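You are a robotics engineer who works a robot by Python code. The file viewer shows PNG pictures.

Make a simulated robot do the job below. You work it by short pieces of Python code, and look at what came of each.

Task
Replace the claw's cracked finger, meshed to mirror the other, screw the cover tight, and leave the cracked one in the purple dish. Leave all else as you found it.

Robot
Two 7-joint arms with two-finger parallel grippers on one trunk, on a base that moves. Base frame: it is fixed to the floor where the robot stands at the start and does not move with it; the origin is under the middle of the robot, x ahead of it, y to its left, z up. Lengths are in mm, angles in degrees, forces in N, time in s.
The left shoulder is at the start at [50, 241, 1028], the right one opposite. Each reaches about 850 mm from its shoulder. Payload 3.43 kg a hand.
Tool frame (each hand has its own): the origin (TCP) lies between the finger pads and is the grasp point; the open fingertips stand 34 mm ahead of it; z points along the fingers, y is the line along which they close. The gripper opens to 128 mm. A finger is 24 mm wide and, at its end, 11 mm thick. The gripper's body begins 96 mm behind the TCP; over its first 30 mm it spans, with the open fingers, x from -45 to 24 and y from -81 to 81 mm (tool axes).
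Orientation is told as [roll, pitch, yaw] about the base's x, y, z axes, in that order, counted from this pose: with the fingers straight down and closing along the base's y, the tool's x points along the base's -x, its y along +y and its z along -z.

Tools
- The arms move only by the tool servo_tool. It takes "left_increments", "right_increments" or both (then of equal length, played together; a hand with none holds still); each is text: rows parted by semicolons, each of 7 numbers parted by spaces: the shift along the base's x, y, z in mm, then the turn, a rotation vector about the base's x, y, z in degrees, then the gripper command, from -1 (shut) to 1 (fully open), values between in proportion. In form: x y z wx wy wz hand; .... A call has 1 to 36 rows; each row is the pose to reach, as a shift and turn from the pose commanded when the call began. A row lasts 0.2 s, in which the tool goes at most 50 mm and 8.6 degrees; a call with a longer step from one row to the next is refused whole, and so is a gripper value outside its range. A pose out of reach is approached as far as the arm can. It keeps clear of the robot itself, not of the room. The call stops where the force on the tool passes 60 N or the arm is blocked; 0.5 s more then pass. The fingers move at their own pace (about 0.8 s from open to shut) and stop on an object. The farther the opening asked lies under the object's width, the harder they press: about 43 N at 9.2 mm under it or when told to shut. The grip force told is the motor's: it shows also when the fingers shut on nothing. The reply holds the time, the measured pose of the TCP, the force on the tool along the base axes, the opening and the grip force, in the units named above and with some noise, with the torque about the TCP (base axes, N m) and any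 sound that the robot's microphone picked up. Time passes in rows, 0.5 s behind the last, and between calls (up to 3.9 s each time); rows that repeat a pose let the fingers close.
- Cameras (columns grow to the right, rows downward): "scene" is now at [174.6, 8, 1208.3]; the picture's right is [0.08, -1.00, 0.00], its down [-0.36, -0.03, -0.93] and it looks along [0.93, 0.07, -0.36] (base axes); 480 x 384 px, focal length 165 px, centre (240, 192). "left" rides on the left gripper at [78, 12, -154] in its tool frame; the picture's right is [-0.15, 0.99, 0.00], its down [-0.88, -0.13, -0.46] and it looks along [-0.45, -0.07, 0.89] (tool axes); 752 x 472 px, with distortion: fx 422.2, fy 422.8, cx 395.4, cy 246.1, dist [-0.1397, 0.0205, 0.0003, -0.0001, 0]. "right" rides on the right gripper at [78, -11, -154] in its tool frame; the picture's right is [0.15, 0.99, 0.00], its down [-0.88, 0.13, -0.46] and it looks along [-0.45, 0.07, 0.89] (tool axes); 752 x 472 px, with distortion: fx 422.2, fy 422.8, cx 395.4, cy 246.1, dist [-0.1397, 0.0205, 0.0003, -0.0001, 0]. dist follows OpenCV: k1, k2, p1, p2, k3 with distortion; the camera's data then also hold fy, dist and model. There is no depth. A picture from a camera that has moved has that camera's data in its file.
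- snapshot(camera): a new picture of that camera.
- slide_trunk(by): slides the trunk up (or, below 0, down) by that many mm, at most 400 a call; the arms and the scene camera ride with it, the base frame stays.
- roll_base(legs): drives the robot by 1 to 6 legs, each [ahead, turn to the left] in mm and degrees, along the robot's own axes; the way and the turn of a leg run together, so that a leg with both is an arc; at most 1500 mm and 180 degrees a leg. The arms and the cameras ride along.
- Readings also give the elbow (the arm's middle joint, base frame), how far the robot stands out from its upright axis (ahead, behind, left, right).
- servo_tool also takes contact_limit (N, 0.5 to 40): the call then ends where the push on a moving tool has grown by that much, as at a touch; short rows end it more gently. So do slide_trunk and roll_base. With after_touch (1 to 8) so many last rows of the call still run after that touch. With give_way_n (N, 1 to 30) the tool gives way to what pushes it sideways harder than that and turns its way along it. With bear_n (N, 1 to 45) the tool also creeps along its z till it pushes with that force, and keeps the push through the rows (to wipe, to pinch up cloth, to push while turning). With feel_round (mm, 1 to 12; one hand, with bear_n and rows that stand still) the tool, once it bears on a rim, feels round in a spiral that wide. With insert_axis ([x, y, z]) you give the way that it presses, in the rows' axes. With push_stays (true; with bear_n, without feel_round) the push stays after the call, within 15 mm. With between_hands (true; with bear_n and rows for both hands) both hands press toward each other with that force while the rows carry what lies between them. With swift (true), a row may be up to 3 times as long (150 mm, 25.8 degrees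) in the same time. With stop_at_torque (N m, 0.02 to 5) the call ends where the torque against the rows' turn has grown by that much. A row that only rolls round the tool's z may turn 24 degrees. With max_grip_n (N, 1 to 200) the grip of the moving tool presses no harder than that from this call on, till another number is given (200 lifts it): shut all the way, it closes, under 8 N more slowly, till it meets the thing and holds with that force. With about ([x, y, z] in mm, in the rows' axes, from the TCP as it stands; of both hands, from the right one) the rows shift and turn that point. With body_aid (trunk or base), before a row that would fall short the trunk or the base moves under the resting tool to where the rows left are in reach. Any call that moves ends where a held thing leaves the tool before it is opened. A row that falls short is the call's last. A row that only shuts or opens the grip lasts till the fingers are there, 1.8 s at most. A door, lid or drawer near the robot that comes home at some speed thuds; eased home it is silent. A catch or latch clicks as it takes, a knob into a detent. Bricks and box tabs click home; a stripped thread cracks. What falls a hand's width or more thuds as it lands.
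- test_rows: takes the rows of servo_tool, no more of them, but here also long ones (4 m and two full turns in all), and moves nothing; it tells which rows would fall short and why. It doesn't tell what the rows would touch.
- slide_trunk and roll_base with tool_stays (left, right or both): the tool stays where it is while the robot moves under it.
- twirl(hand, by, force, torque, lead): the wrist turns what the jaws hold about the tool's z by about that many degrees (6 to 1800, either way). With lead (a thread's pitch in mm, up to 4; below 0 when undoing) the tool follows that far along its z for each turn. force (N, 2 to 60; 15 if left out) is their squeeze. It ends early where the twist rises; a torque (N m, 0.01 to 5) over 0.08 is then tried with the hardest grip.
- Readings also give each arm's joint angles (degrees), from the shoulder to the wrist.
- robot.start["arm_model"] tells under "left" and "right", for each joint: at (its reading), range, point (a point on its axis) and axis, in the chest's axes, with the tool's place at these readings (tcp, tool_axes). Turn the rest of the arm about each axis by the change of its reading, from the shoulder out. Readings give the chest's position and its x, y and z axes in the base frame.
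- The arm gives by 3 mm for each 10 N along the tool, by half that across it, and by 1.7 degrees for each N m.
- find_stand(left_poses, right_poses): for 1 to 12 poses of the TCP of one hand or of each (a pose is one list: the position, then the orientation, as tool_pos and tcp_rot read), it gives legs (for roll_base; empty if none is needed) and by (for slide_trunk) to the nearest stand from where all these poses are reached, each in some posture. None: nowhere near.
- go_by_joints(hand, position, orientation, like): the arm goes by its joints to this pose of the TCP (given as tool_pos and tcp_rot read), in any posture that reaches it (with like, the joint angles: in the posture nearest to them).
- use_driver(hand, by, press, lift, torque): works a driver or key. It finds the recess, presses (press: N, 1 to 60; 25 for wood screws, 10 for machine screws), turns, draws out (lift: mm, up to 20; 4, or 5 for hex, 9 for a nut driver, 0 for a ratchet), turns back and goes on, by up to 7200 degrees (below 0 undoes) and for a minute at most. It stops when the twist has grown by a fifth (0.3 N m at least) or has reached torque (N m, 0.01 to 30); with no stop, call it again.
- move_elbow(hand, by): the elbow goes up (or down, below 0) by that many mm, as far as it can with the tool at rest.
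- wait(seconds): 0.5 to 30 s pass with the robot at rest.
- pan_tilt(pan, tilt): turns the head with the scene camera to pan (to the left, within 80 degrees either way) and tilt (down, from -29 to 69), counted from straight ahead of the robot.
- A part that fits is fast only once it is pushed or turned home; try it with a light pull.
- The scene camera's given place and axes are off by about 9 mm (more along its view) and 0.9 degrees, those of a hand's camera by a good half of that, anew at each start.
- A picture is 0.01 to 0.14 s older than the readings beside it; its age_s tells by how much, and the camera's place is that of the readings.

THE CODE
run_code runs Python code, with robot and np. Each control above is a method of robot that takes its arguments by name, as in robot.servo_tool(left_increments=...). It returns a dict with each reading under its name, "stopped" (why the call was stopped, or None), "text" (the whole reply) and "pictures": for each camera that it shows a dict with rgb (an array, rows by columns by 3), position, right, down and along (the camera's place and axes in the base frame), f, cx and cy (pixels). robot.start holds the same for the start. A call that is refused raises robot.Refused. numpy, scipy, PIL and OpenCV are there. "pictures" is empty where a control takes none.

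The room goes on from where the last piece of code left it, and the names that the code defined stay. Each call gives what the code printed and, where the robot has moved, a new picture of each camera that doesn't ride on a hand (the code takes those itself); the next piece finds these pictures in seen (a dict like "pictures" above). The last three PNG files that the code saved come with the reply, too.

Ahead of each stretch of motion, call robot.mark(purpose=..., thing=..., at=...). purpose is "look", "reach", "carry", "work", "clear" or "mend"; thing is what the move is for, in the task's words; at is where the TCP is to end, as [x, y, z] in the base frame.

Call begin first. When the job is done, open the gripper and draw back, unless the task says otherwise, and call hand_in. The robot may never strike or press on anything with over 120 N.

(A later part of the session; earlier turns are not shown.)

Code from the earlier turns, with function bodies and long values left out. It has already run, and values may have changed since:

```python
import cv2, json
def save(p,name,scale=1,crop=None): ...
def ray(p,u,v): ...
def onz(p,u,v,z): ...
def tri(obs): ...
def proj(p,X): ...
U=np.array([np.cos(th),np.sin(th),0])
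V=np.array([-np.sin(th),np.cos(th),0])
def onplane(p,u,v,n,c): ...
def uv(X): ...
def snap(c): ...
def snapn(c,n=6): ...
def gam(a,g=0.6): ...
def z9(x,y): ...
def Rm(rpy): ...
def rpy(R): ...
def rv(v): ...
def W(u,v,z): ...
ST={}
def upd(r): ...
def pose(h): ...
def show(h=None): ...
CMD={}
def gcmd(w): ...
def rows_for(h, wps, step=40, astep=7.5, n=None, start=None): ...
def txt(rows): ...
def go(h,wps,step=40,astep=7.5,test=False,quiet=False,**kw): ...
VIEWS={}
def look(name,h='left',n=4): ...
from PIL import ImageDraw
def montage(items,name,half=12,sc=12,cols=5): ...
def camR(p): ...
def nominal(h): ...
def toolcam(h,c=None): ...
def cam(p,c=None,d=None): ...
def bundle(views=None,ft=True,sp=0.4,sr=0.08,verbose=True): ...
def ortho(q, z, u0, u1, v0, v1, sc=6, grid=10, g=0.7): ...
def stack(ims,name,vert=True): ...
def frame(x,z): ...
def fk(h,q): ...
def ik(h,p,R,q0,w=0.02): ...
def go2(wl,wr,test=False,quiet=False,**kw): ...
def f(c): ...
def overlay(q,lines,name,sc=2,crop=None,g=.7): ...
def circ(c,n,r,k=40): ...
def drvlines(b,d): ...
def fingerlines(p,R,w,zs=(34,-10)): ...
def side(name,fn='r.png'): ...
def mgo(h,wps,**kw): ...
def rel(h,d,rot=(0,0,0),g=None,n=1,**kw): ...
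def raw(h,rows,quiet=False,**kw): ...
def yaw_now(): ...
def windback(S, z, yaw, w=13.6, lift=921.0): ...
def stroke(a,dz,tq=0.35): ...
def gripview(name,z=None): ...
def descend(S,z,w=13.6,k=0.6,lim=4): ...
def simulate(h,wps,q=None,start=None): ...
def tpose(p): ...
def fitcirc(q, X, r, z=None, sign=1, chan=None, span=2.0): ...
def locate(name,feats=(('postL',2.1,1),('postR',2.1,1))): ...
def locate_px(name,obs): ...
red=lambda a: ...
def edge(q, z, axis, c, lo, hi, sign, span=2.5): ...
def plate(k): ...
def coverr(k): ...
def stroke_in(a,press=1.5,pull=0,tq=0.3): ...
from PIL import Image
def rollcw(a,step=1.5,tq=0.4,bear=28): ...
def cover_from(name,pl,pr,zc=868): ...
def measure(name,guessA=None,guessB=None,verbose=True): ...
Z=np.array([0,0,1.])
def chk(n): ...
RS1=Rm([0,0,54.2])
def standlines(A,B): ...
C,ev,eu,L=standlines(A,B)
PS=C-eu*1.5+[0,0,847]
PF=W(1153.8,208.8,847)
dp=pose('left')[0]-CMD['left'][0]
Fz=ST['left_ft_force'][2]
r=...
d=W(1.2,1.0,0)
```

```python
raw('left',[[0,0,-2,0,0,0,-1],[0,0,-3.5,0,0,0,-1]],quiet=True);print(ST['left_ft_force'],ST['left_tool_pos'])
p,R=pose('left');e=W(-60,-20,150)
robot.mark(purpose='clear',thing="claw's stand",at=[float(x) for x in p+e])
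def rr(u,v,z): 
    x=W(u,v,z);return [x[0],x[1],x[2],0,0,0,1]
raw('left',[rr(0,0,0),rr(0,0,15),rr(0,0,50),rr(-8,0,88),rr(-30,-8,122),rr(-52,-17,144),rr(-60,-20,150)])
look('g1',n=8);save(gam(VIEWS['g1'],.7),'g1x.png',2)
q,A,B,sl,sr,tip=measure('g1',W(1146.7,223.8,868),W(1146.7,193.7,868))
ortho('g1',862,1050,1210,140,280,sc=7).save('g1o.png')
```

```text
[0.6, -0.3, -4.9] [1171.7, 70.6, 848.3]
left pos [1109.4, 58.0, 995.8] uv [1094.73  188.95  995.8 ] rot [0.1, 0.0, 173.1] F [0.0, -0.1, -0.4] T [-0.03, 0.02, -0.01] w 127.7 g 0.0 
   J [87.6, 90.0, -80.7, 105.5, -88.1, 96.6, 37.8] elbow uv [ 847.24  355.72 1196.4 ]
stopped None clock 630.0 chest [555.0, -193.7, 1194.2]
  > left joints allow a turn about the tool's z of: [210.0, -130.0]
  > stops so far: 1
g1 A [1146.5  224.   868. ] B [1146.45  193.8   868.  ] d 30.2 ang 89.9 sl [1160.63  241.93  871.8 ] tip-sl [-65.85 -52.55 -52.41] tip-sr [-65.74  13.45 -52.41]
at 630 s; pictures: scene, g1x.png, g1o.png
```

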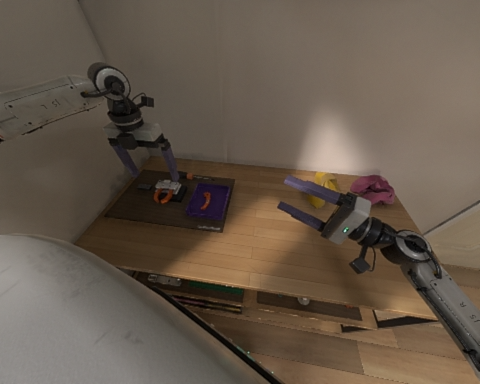

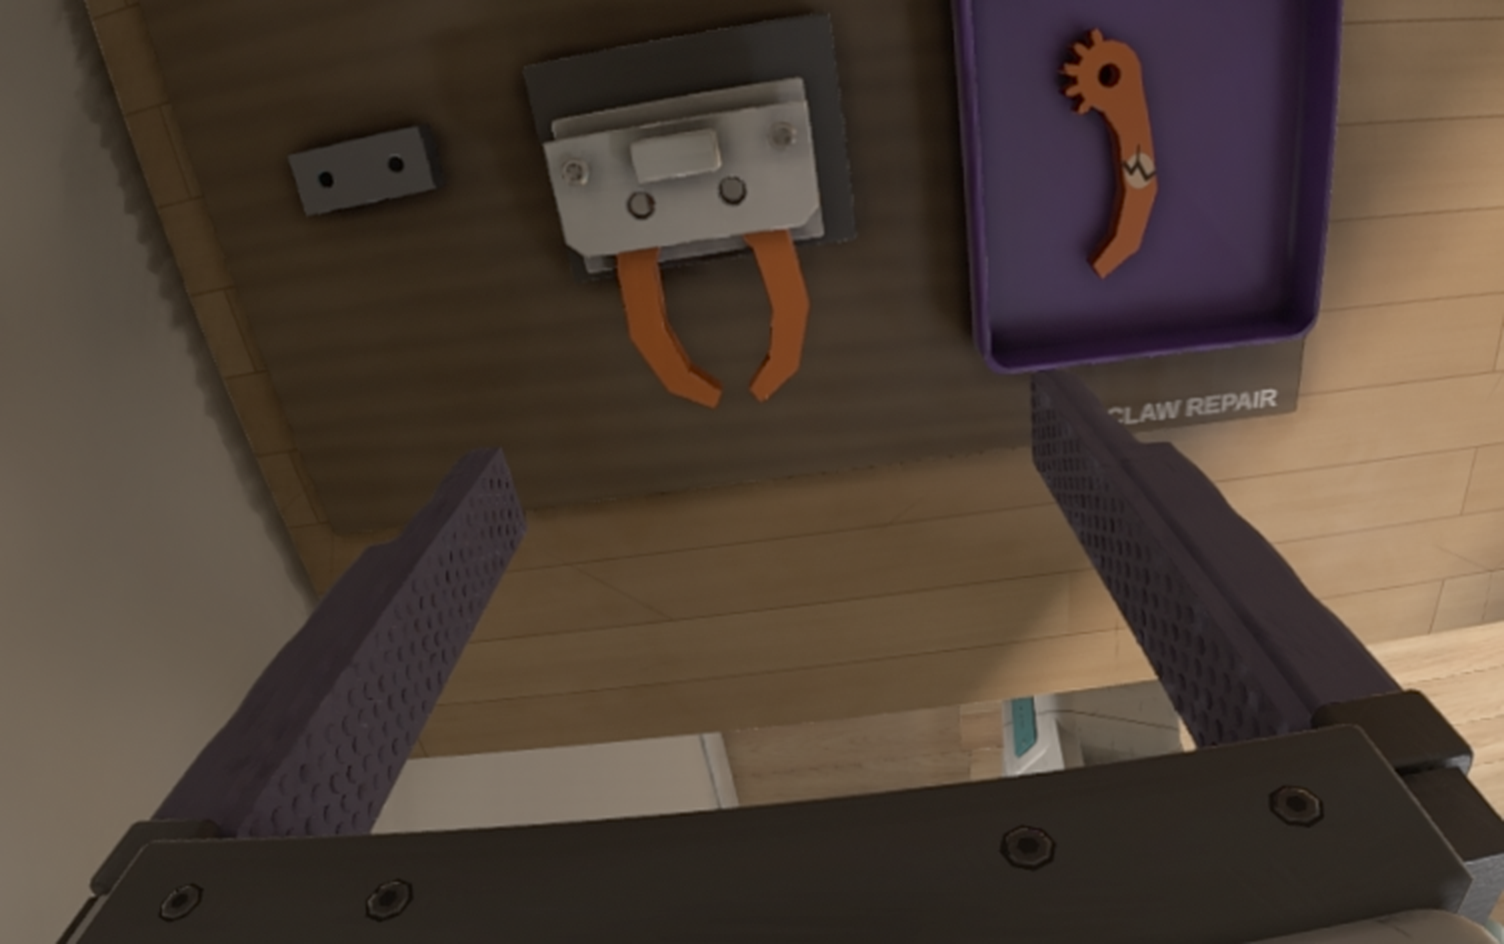

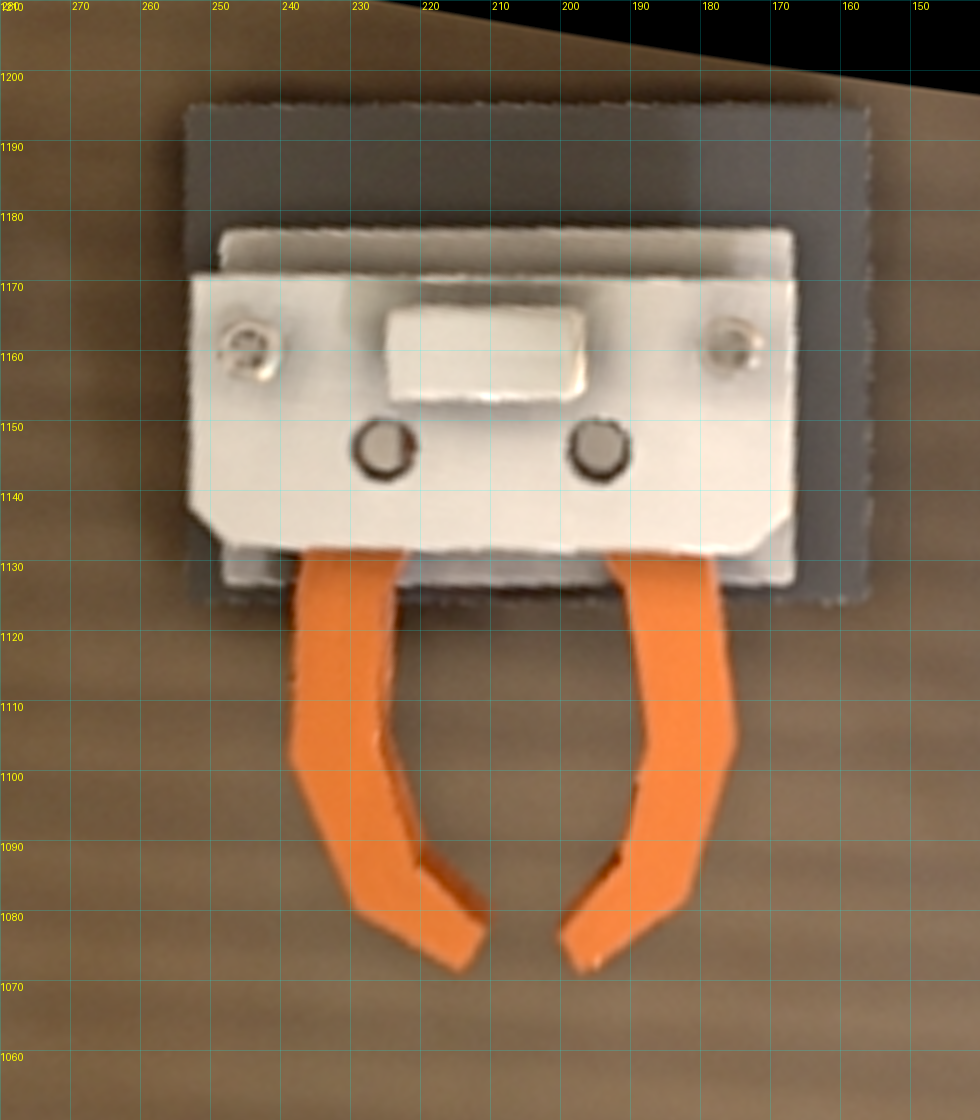

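```python
names=[k for k,v in VIEWS.items() if v['hand']=='left']
out=[]
for k in names:
    q=cam(k);px=proj(q,np.array([W(1075,209,862)]))[0];tp=VIEWS[k]['tp']
    out.append((k,tuple(np.round(uv(tp)).astype(int).tolist()),int(rpy(VIEWS[k]['tR'])[2]),tuple(np.round(px).astype(int).tolist())))
for o in out: print(o)
```

```text
('a0', (1015, -126, 1118), -29, (722, 20))
('a1', (1109, 149, 1000), -14, (458, 94))
('a2', (1184, 222, 944), 15, (411, -14))
('a3', (1235, 239, 935), 55, (608, -26))
('a4', (1266, 231, 890), 82, (767, 137))
('d0', (1266, 230, 844), 82, (850, 165))
('h0', (1050, -121, 1030), 146, (110, 335))
('h1', (1051, -121, 1031), 146, (112, 334))
('h2', (1079, -136, 1084), 147, (146, 316))
('h3', (1080, -136, 1029), 147, (113, 353))
('h4', (1079, -137, 1029), 147, (112, 354))
('s0', (1162, 243, 1057), 147, (476, 204))
('s1', (1160, 241, 1049), -94, (294, 200))
('s2', (1160, 242, 1052), -81, (284, 178))
('s3', (1162, 176, 1050), 147, (412, 247))
('s4', (1161, 176, 1044), 133, (435, 246))
('h5', (1077, -138, 1029), 146, (114, 357))
('t0', (1161, 177, 927), 83, (540, 236))
('t1', (1161, 173, 904), 83, (551, 260))
('t2', (1161, 177, 904), 83, (551, 253))
('t3', (1163, 174, 907), 59, (568, 186))
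('t4', (1161, 176, 907), -70, (229, 105))
('t5', (1161, 176, 907), -71, (227, 106))
('t6_0', (1160, 176, 906), -71, (229, 107))
('t6_1', (1161, 176, 910), -70, (231, 105))
('t7_0', (1161, 176, 912), -71, (230, 106))
('u0', (1161, 242, 926), -7, (290, 52))
('u1_0', (1161, 242, 906), -70, (209, 228))
('u1_1', (1160, 241, 905), -70, (212, 227))
('u1_2', (1161, 242, 909), -71, (212, 227))
('c0', (1161, 209, 923), -97, (236, 228))
('c1', (1156, 239, 1048), 112, (492, 152))
('c2', (1155, 237, 1050), 101, (493, 132))
('c3', (1155, 236, 1048), 77, (480, 89))
('c4', (1155, 237, 1048), 48, (442, 50))
('f0', (1124, 185, 927), 173, (359, 284))
('f1', (1129, 257, 934), 54, (411, 66))
('f2', (1131, 262, 848), 54, (420, 72))
('f3', (1152, 207, 866), 173, (401, 388))
('f4', (1132, 45, 846), 179, (64, 385))
('n0', (1074, 282, 862), 178, (554, 252))
('n1', (1075, 281, 846), 178, (570, 272))
('n2', (1075, 281, 846), 178, (567, 274))
('n3', (1111, 186, 914), 178, (347, 274))
('n4', (1113, 183, 907), 179, (340, 284))
('n5', (1113, 183, 893), 179, (338, 298))
('c5', (1154, 237, 1049), 148, (465, 207))
('c6', (1158, 243, 1051), 148, (471, 207))
('c7', (1158, 242, 1046), 103, (496, 132))
('c8', (1158, 241, 1046), 100, (493, 128))
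('c9', (1099, 271, 1053), 149, (468, 132))
('v0', (1160, 241, 924), -73, (226, 222))
('v1', (1162, 242, 907), -73, (211, 234))
('v2', (1161, 242, 909), -4, (288, 48))
('v3_0', (1161, 242, 907), -5, (283, 48))
('v3_1', (1161, 242, 905), -4, (285, 47))
('v3_2', (1162, 242, 906), -5, (283, 47))
('v4_0', (1161, 242, 905), -4, (285, 47))
('v4_1', (1161, 241, 904), -5, (285, 49))
('w0', (1161, 176, 923), -72, (236, 105))
('w1', (1161, 176, 907), -4, (437, 29))
('w2_0', (1160, 176, 906), -4, (436, 27))
('w2_1', (1160, 177, 906), -5, (435, 28))
('w2_2', (1161, 177, 905), -5, (434, 25))
('w2_3', (1160, 177, 904), -5, (436, 29))
('w2_4', (1160, 176, 903), -4, (437, 31))
('h6', (1079, -135, 1085), 147, (139, 321))
('h7', (1077, -136, 1030), 147, (113, 352))
('x0', (1160, 243, 1058), 147, (475, 203))
('x1', (1158, 240, 1049), 18, (377, 32))
('x2', (1156, 237, 1051), 112, (490, 151))
('x3', (1156, 239, 1048), 112, (492, 152))
('d1', (1097, 270, 1045), 22, (322, 95))
('d2', (1098, 271, 1045), 4, (311, 117))
('d3', (1098, 271, 1045), -9, (307, 137))
('d4', (1099, 271, 1054), 98, (427, 72))
('d5', (1096, 269, 1046), -117, (400, 222))
('d6', (1095, 270, 1046), -136, (423, 216))
('e4', (1048, -122, 1106), 147, (146, 292))
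('e5', (1051, -123, 1025), 146, (109, 341))
('e6', (1266, 233, 853), 81, (833, 149))
('e7', (1265, 233, 842), 81, (853, 159))
('g1', (1095, 189, 996), 173, (363, 198))
at 630 s; pictures: none, as the robot has not moved
```

```python
def sym(name,gA=None,gB=None):
    q,A,B,sl,sr,tip=measure(name,W(1146.7,223.8,868) if gA is None else gA,W(1146.7,193.7,868) if gB is None else gB,verbose=False)
    ev=(A-B)/np.linalg.norm(A-B);eu=np.cross(ev,Z);M=(A+B)/2;sc=6
    if gA is None: ev,eu=V,U
    vs=50-(np.arange(100*sc)+.5)/sc;us=30-(np.arange(115*sc)+.5)/sc
    VV,UU=np.meshgrid(vs,us);X=M*[1,1,0]+UU[...,None]*eu+VV[...,None]*ev+np.array([0,0,862.])
    px=proj(q,X.reshape(-1,3)).reshape(*VV.shape,2).astype(np.float32)-0.5
    a=cv2.remap(np.asarray(q['rgb'],np.float32),px[...,0],px[...,1],cv2.INTER_CUBIC)
    m=(a[...,0]>1.6*a[...,1])&(a[...,0]>0.55*np.percentile(a[...,0][a[...,0]>1.6*a[...,1]],80))
    res=[]
    for uu in(-30,-43,-55,-65):
        row=m[int((30-uu)*sc)];idx=np.where(row)[0]
        if len(idx): res.append((uu,round(vs[idx[0]],1),round(vs[idx[-1]],1),round(float(np.degrees((vs[idx[0]]+vs[idx[-1]])/-uu)),1)))
    print(name,[tuple(float(x) for x in r) for r in res])
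    im=Image.fromarray((np.clip(a/np.percentile(a,99.9),0,1)**.7*255).astype(np.uint8));d=ImageDraw.Draw(im)
    for v in(-30,0,30): d.line([((50-v)*sc,0),((50-v)*sc,im.height)],fill=(0,255,255))
    d.text((4,4),name,fill=(255,255,0));return im
stack([sym('a1'),sym('s2'),sym('v0')],'sy1.png',vert=False)
stack([sym('w0'),sym('d6',W(1147.8,259.9,868),W(1121.7,274.6,868)),sym('g1')],'sy2.png',vert=False)
```

```text
a1 [(-30.0, 31.1, -30.6, 1.0), (-43.0, 32.1, -31.8, 0.4), (-55.0, 28.9, -29.1, -0.2), (-65.0, 25.2, -25.2, 0.0)]
s2 [(-30.0, 32.6, -21.4, 21.3), (-43.0, 33.8, -31.6, 2.9), (-55.0, 30.9, -27.4, 3.6), (-65.0, 27.1, -23.8, 2.9)]
v0 [(-30.0, 27.8, -34.6, -13.1), (-43.0, 29.1, -35.9, -9.1), (-55.0, 25.9, -32.8, -7.1), (-65.0, 22.6, -29.2, -5.9)]
w0 [(-30.0, 30.9, -31.6, -1.3), (-43.0, 32.1, -33.2, -1.6), (-55.0, 28.4, -29.8, -1.4), (-65.0, 24.9, -25.9, -0.9)]
d6 [(-30.0, 28.8, -32.8, -7.6), (-43.0, 29.2, -34.4, -6.9), (-55.0, 25.2, -30.6, -5.6), (-65.0, 20.9, -27.1, -5.4)]
g1 [(-30.0, 29.1, -32.8, -7.0), (-43.0, 29.8, -34.2, -6.0), (-55.0, 25.4, -30.6, -5.4), (-65.0, 21.1, -27.2, -5.4)]
at 630 s; pictures: sy1.png, sy2.png
```

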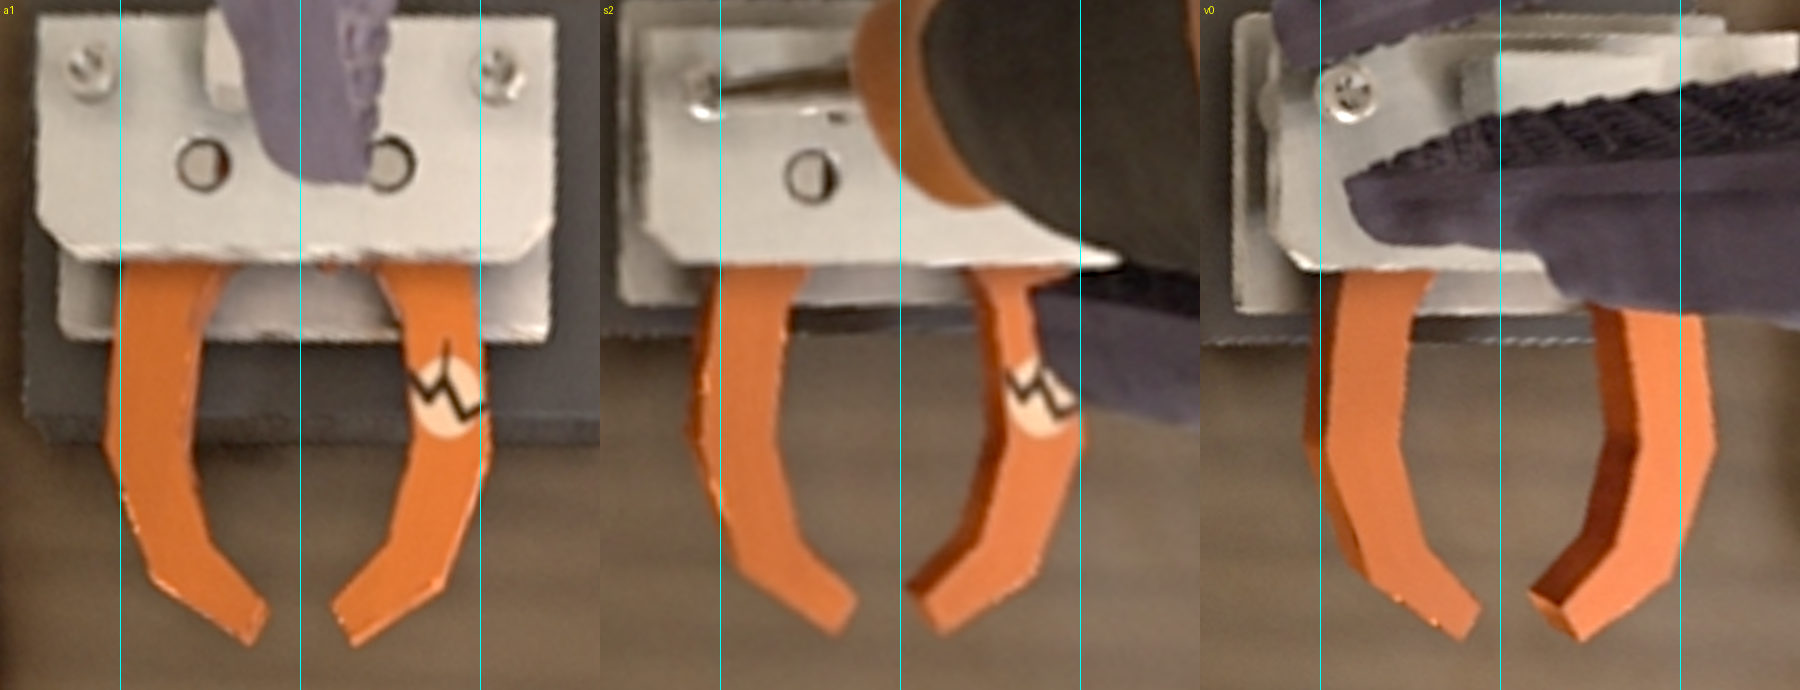

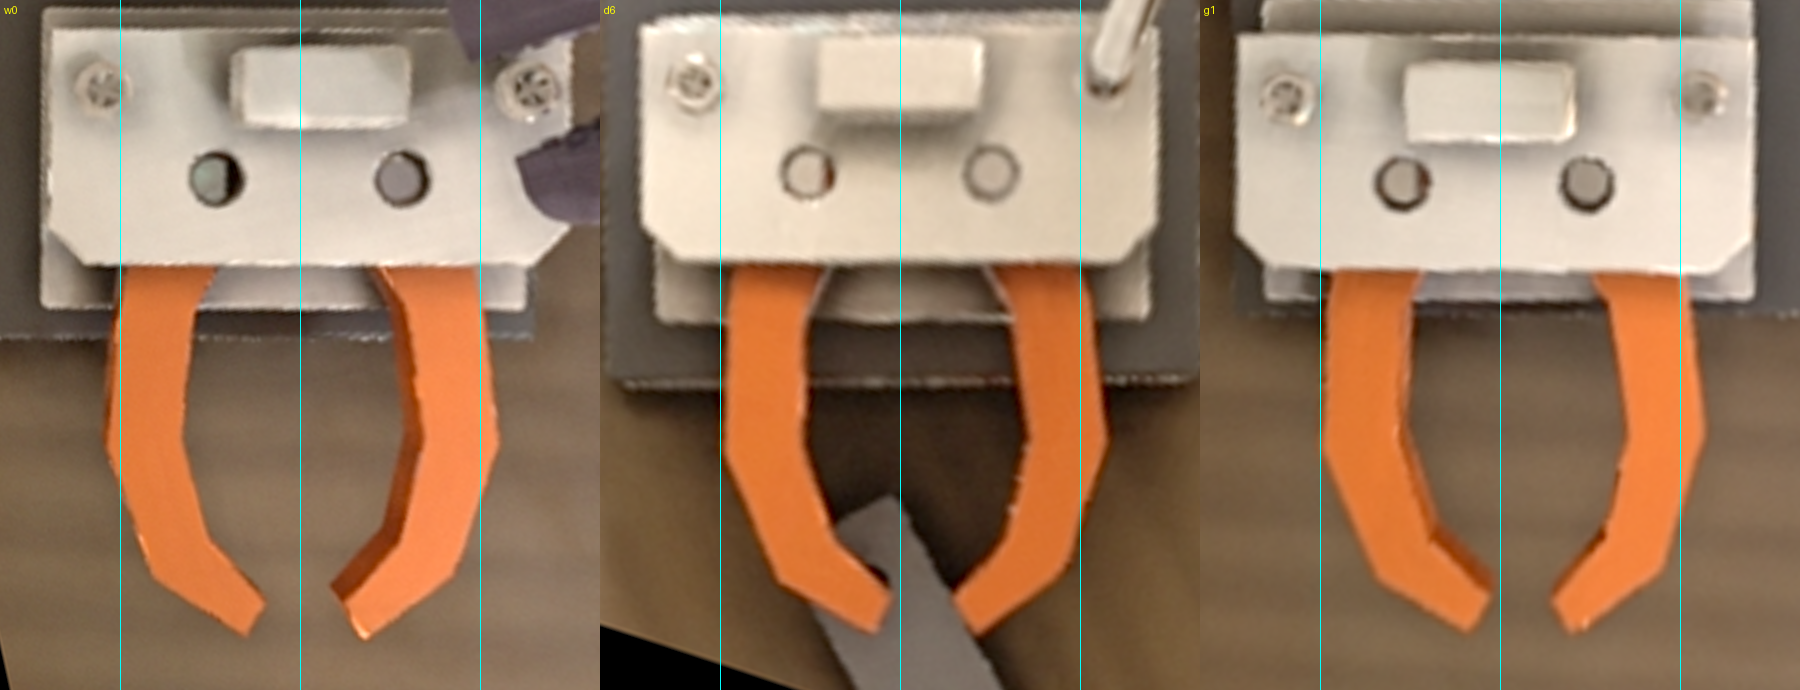

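```python
M0=W(1146.5,208.9,0);RN=Rm([0,0,173.2]);PN=M0+W(-40,-22,889.5)
robot.mark(purpose='mend',thing="claw's fingers, nudge back to mirror",at=[float(x) for x in PN+W(0,8,0)])
g=gcmd(36.5)
mgo('left',[(PN+[0,0,50],RN,g,3),(PN+[0,0,18],RN,g,2)])
look('k1',n=6)
q=cam('k1');tp,tR=tpose(VIEWS['k1']);w=ST['left_grip_width']
def fp(tp,tR,w,z):
    L=[]
    for s in(1,-1):
        P=np.array([tp+tR@np.array([x,s*(w/2+y),34]) for x,y in((-12,0),(12,0),(12,11),(-12,11),(-12,0))]);P[:,2]=z;L.append(P)
    return L
q,A,B,sl,sr,tip=measure('k1',W(1146.5,224,868),W(1146.5,193.8,868));print('tcp-M',uv(tp+tR[:,2]*30-(A+B)/2))
overlay(q,fp(tp,tR,w,862)+[circ(A,Z,4.3),circ(B,Z,4.3)],'k1x.png',4,crop=(230,90,530,350));
```

```text
left pos [1120.6, 53.5, 905.4] uv [1106.38  185.81  905.4 ] rot [-0.2, -0.1, 173.1] F [0.6, 1.1, 0.0] T [0.01, 0.0, -0.01] w 37.0 g 0.0 
   J [77.7, 87.6, -86.7, 102.8, -92.6, 81.5, 37.5] elbow uv [ 859.26  351.21 1186.7 ]
stopped None clock 631.7 chest [554.9, -193.7, 1194.2]
  > left joints allow a turn about the tool's z of: [210.0, -130.0]
  > stops so far: 1
k1 A [1147.3  223.6  868. ] B [1147.1  193.5  868. ] d 30.1 ang 89.6 sl [1161.52  241.51  871.8 ] tip-sl [ -55.46  -54.34 -142.57] tip-sr [ -55.02   11.66 -142.57]
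tcp-M [-40.68 -22.54   7.22]
at 632 s; pictures: scene, k1x.png
```

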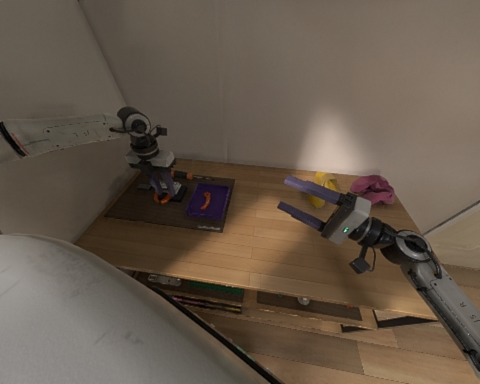

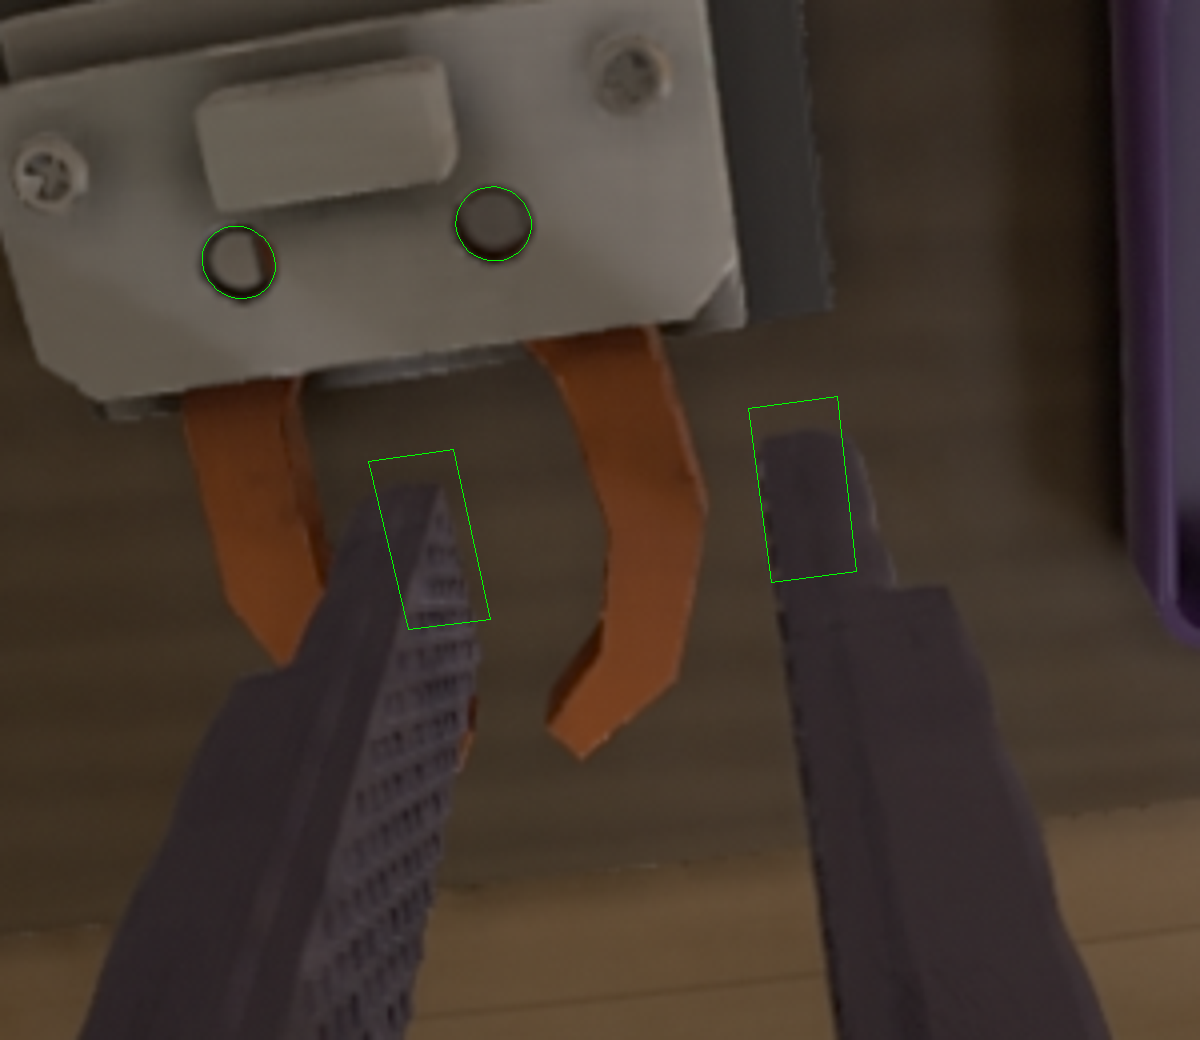

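```python
def rw(u,v,z,g=gcmd(36.5)):
    x=W(u,v,z);return [x[0],x[1],x[2],0,0,0,g]
raw('left',[rw(0,0.5,-5),rw(0,1,-10),rw(0,2,-15),rw(0,3,-18),rw(0,5,-18),rw(0,6.2,-18),rw(0,7.2,-18),rw(0,8,-18)],contact_limit=3)
look('k2',n=8)
tp,tR=tpose(VIEWS['k2']);q,A,B,sl,sr,tip=measure('k2',W(1146.5,224,868),W(1146.5,193.8,868));print('tcp-M',uv(tp+tR[:,2]*30-(A+B)/2))
stack([sym('a1'),sym('k1'),sym('k2')],'k2x.png',vert=False)
```

```text
left pos [1121.6, 61.3, 887.3] uv [1106.45  193.67  887.3 ] rot [-0.2, 0.0, 173.1] F [-0.9, 0.2, 0.7] T [0.02, 0.0, 0.0] w 37.0 g 0.0 
   J [75.6, 87.7, -87.8, 101.4, -93.1, 78.3, 36.2] elbow uv [ 856.66  348.48 1186.4 ]
stopped None clock 633.5 chest [554.9, -193.7, 1194.2]
  > left joints allow a turn about the tool's z of: [200.0, -130.0]
  > stops so far: 1
k2 A [1146.9  223.8  868. ] B [1146.7   193.55  868.  ] d 30.25 ang 89.6 sl [1161.12  241.63  871.8 ] tip-sl [ -54.99  -46.69 -160.61] tip-sr [ -54.55   19.31 -160.61]
tcp-M [-40.22 -14.55 -10.81]
a1 [(-30.0, 31.1, -30.6, 1.0), (-43.0, 32.1, -31.8, 0.4), (-55.0, 28.9, -29.1, -0.2), (-65.0, 25.2, -25.2, 0.0)]
k1 [(-30.0, 29.4, -33.6, -8.0), (-43.0, 29.9, -33.8, -5.1), (-55.0, 25.9, -30.8, -5.0), (-65.0, -12.2, -27.4, -35.0)]
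k2 [(-30.0, 29.4, -30.8, -2.5), (-43.0, 29.9, -28.4, 2.0), (-55.0, -17.4, -29.4, -48.8), (-65.0, 9.8, -25.9, -14.3)]
at 634 s; pictures: scene, k2x.png
```

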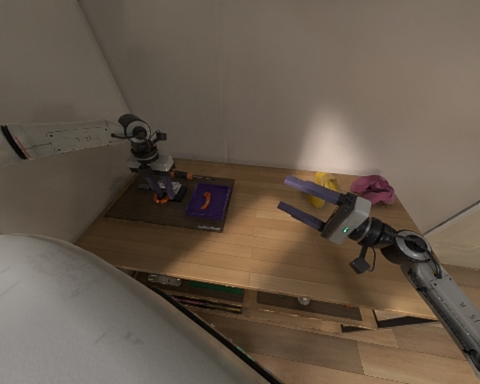

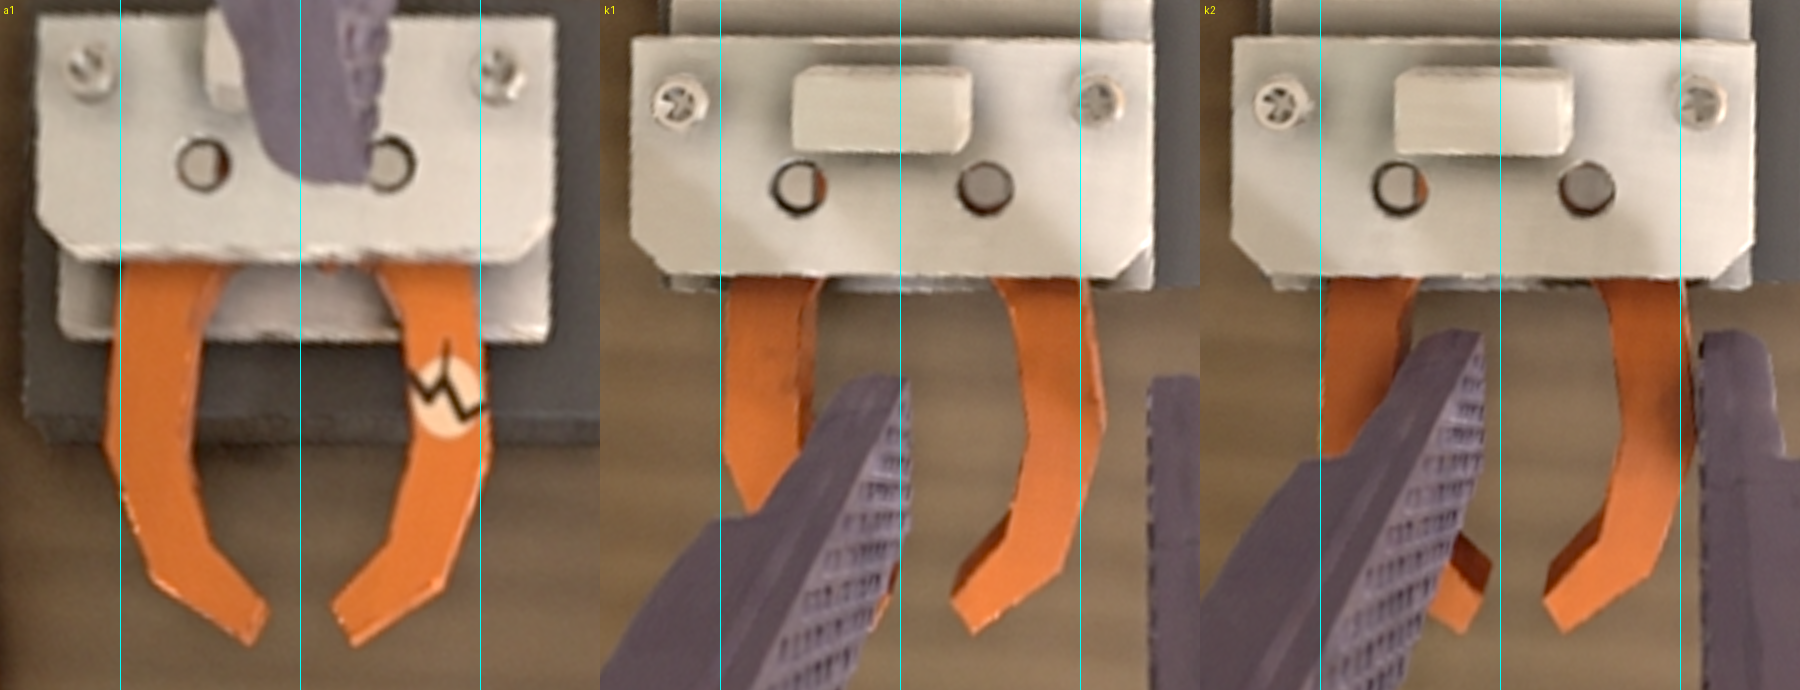

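```python
raw('left',[rw(0,0.6,0),rw(0,1.1,0),rw(0,1.6,0)],contact_limit=3)
look('k3',n=8)
tp,tR=tpose(VIEWS['k3']);q,A,B,sl,sr,tip=measure('k3',W(1146.5,224,868),W(1146.5,193.8,868));print('tcp-M',uv(tp+tR[:,2]*30-(A+B)/2))
stack([sym('a1'),sym('k2'),sym('k3')],'k3x.png',vert=False)
```

```text
left pos [1120.5, 64.2, 887.5] uv [1105.02  196.42  887.5 ] rot [-0.2, 0.0, 173.1] F [0.2, 0.2, -0.2] T [-0.01, 0.04, -0.03] w 37.0 g 0.2 
   J [75.6, 88.0, -87.8, 101.4, -93.1, 78.2, 35.9] elbow uv [ 854.34  351.93 1189.2 ]
stopped None clock 634.4 chest [554.9, -193.7, 1194.2]
  > left joints allow a turn about the tool's z of: [200.0, -130.0]
  > stops so far: 1
k3 A [1146.15  223.7   868.  ] B [1146.    193.45  868.  ] d 30.25 ang 89.7 sl [1160.34  241.55  871.8 ] tip-sl [ -54.91  -44.33 -160.26] tip-sr [ -54.59   21.67 -160.26]
tcp-M [-40.5  -12.45 -10.46]
a1 [(-30.0, 31.1, -30.6, 1.0), (-43.0, 32.1, -31.8, 0.4), (-55.0, 28.9, -29.1, -0.2), (-65.0, 25.2, -25.2, 0.0)]
k2 [(-30.0, 29.4, -30.8, -2.5), (-43.0, 29.9, -28.4, 2.0), (-55.0, -17.4, -29.4, -48.8), (-65.0, 9.8, -25.9, -14.3)]
k3 [(-30.0, 31.4, -29.1, 4.5), (-43.0, 32.6, -25.8, 9.1), (-55.0, -14.9, -27.4, -44.1), (-65.0, 11.9, -23.8, -10.4)]
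at 634 s; pictures: scene, k3x.png
```

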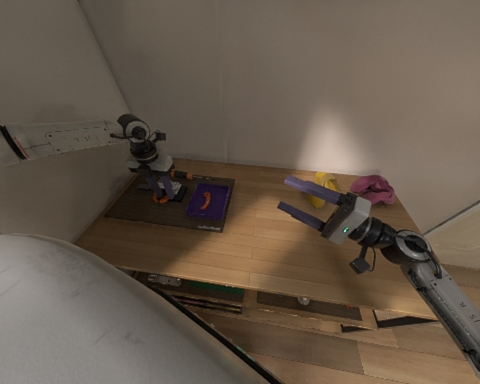

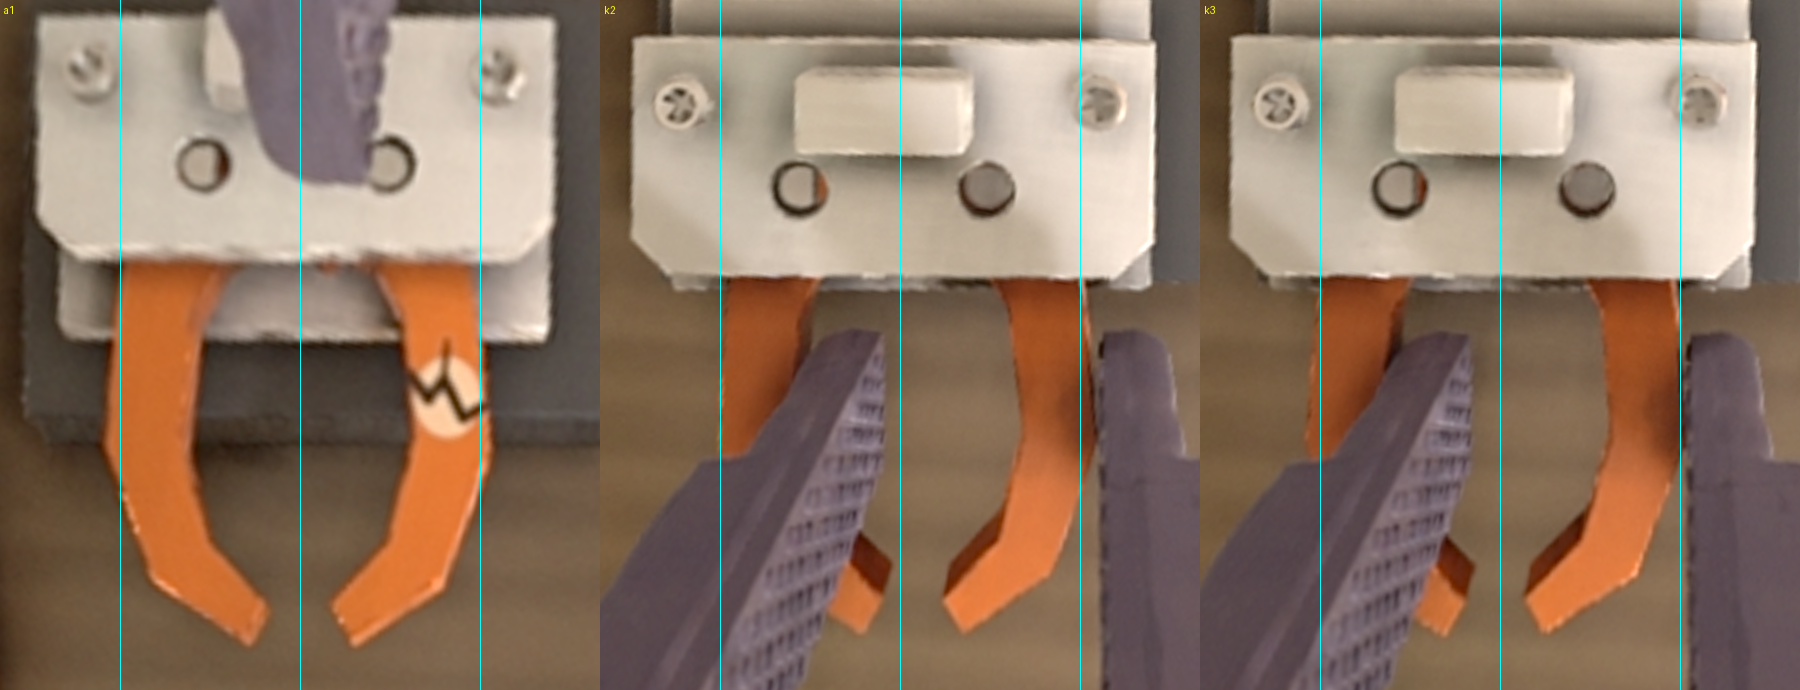

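```python
p,R=pose('left')
robot.mark(purpose='clear',thing='claw',at=[float(x) for x in p+W(-15,-30,160)])
raw('left',[rw(0,-5.5,0),rw(0,-8,4),rw(0,-8,25),rw(0,-10,62,gcmd(55)),rw(-5,-16,105,gcmd(80)),rw(-12,-26,145,gcmd(100)),rw(-15,-30,160,gcmd(100))])
look('k4',n=8);save(gam(VIEWS['k4'],.7),'k4a.png',2)
measure('k4',W(1146.5,224,868),W(1146.5,193.8,868))
stack([sym('a1'),sym('k4')],'k4x.png',vert=False)
```

```text
left pos [1102.4, 35.5, 1048.3] uv [1090.44  165.78 1048.3 ] rot [-0.5, 0.0, 173.2] F [0.7, 0.1, 0.2] T [-0.03, 0.0, 0.02] w 100.4 g 0.1 
   J [87.9, 85.7, -71.1, 105.8, -85.8, 106.5, 42.8] elbow uv [ 866.73  345.15 1198.8 ]
stopped None clock 636.4 chest [554.9, -193.7, 1194.2]
  > left joints allow a turn about the tool's z of: [210.0, -130.0]
  > stops so far: 1
k4 A [1146.2  223.7  868. ] B [1146.05  193.45  868.  ] d 30.25 ang 89.7 sl [1160.39  241.55  871.8 ] tip-sl [-69.65 -73.65   0.3 ] tip-sr [-69.32  -7.65   0.3 ]
a1 [(-30.0, 31.1, -30.6, 1.0), (-43.0, 32.1, -31.8, 0.4), (-55.0, 28.9, -29.1, -0.2), (-65.0, 25.2, -25.2, 0.0)]
k4 [(-30.0, 30.9, -31.2, -0.6), (-43.0, 32.4, -31.9, 0.7), (-55.0, 28.6, -27.6, 1.0), (-65.0, 25.1, -23.6, 1.3)]
at 636 s; pictures: scene, k4a.png, k4x.png
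```

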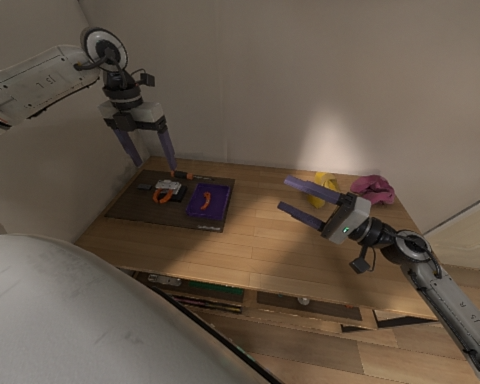

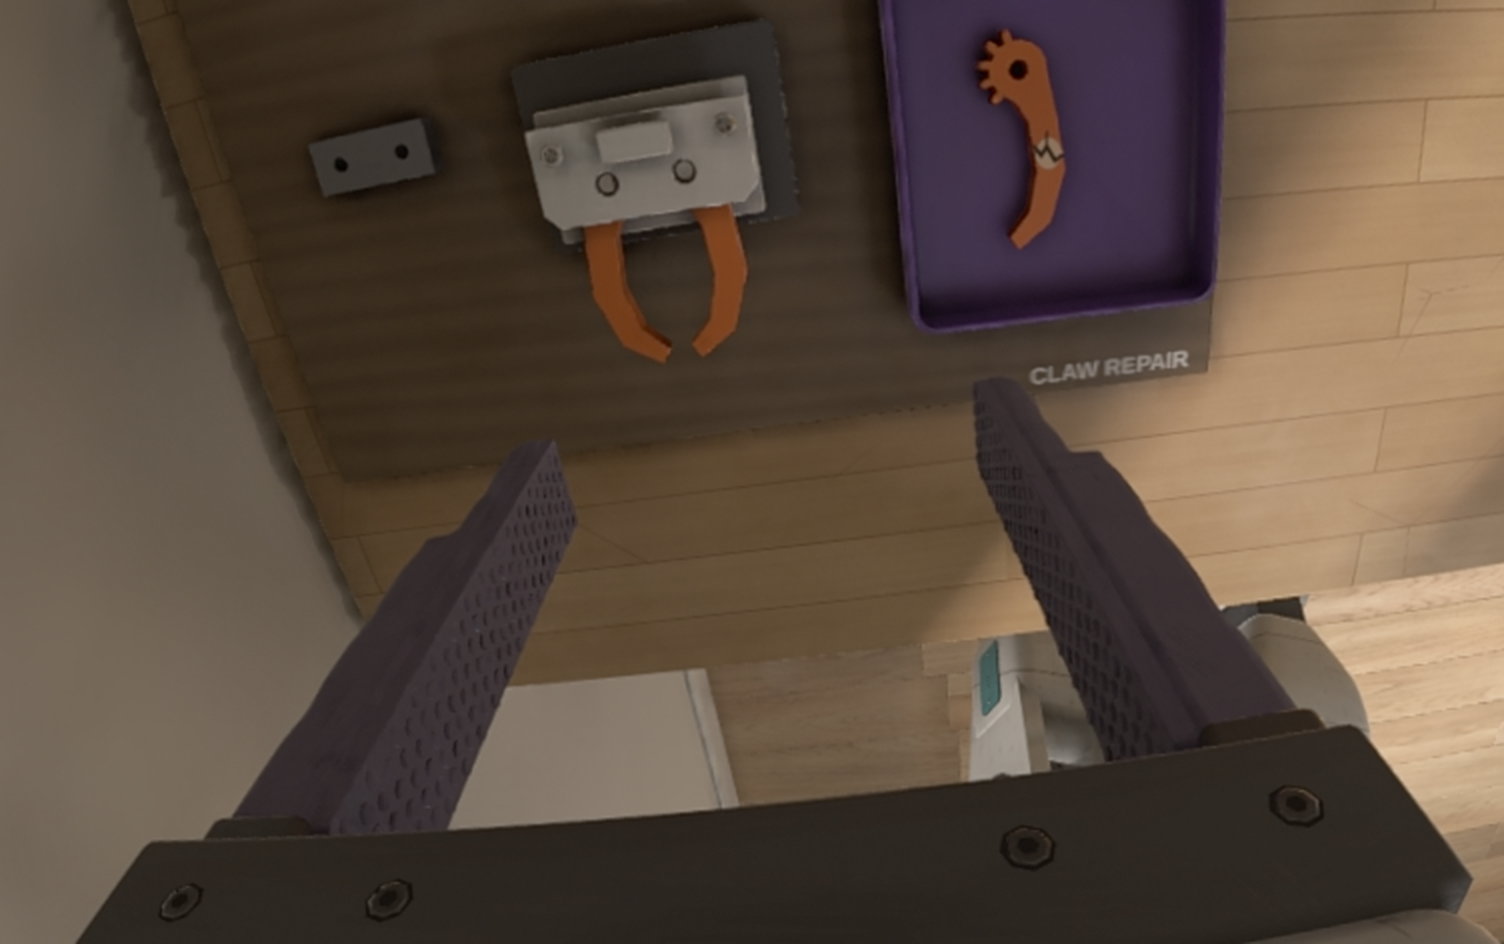

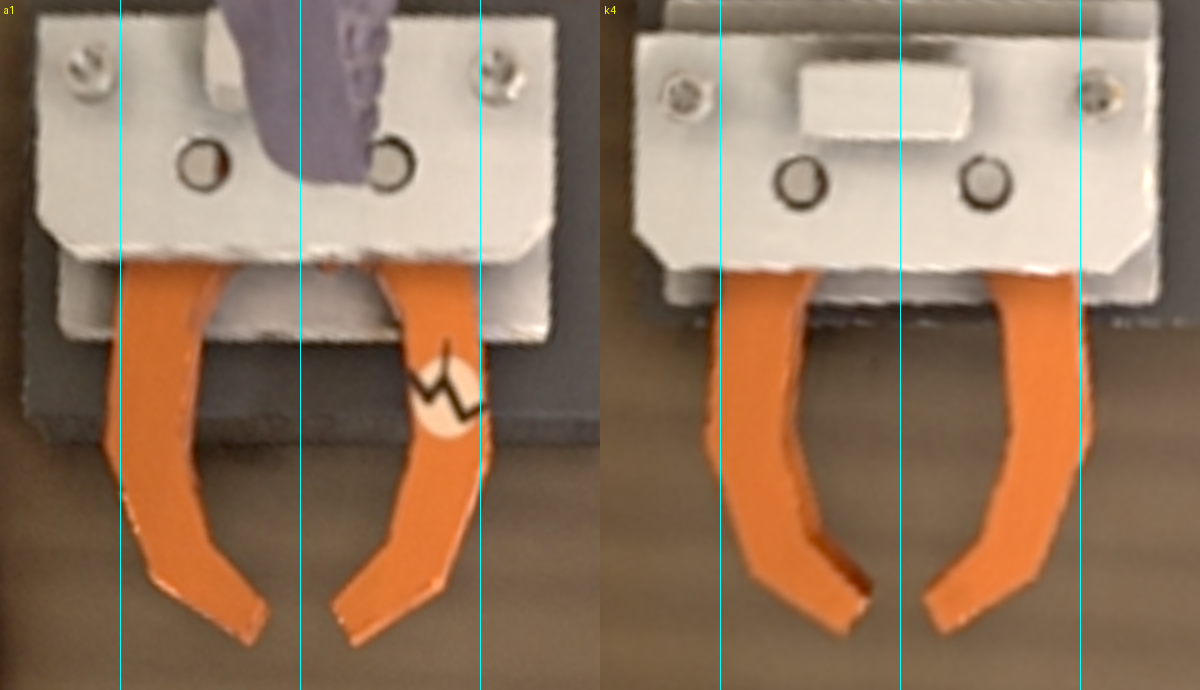

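Request:
hand_in()

```text
Handed in.
```

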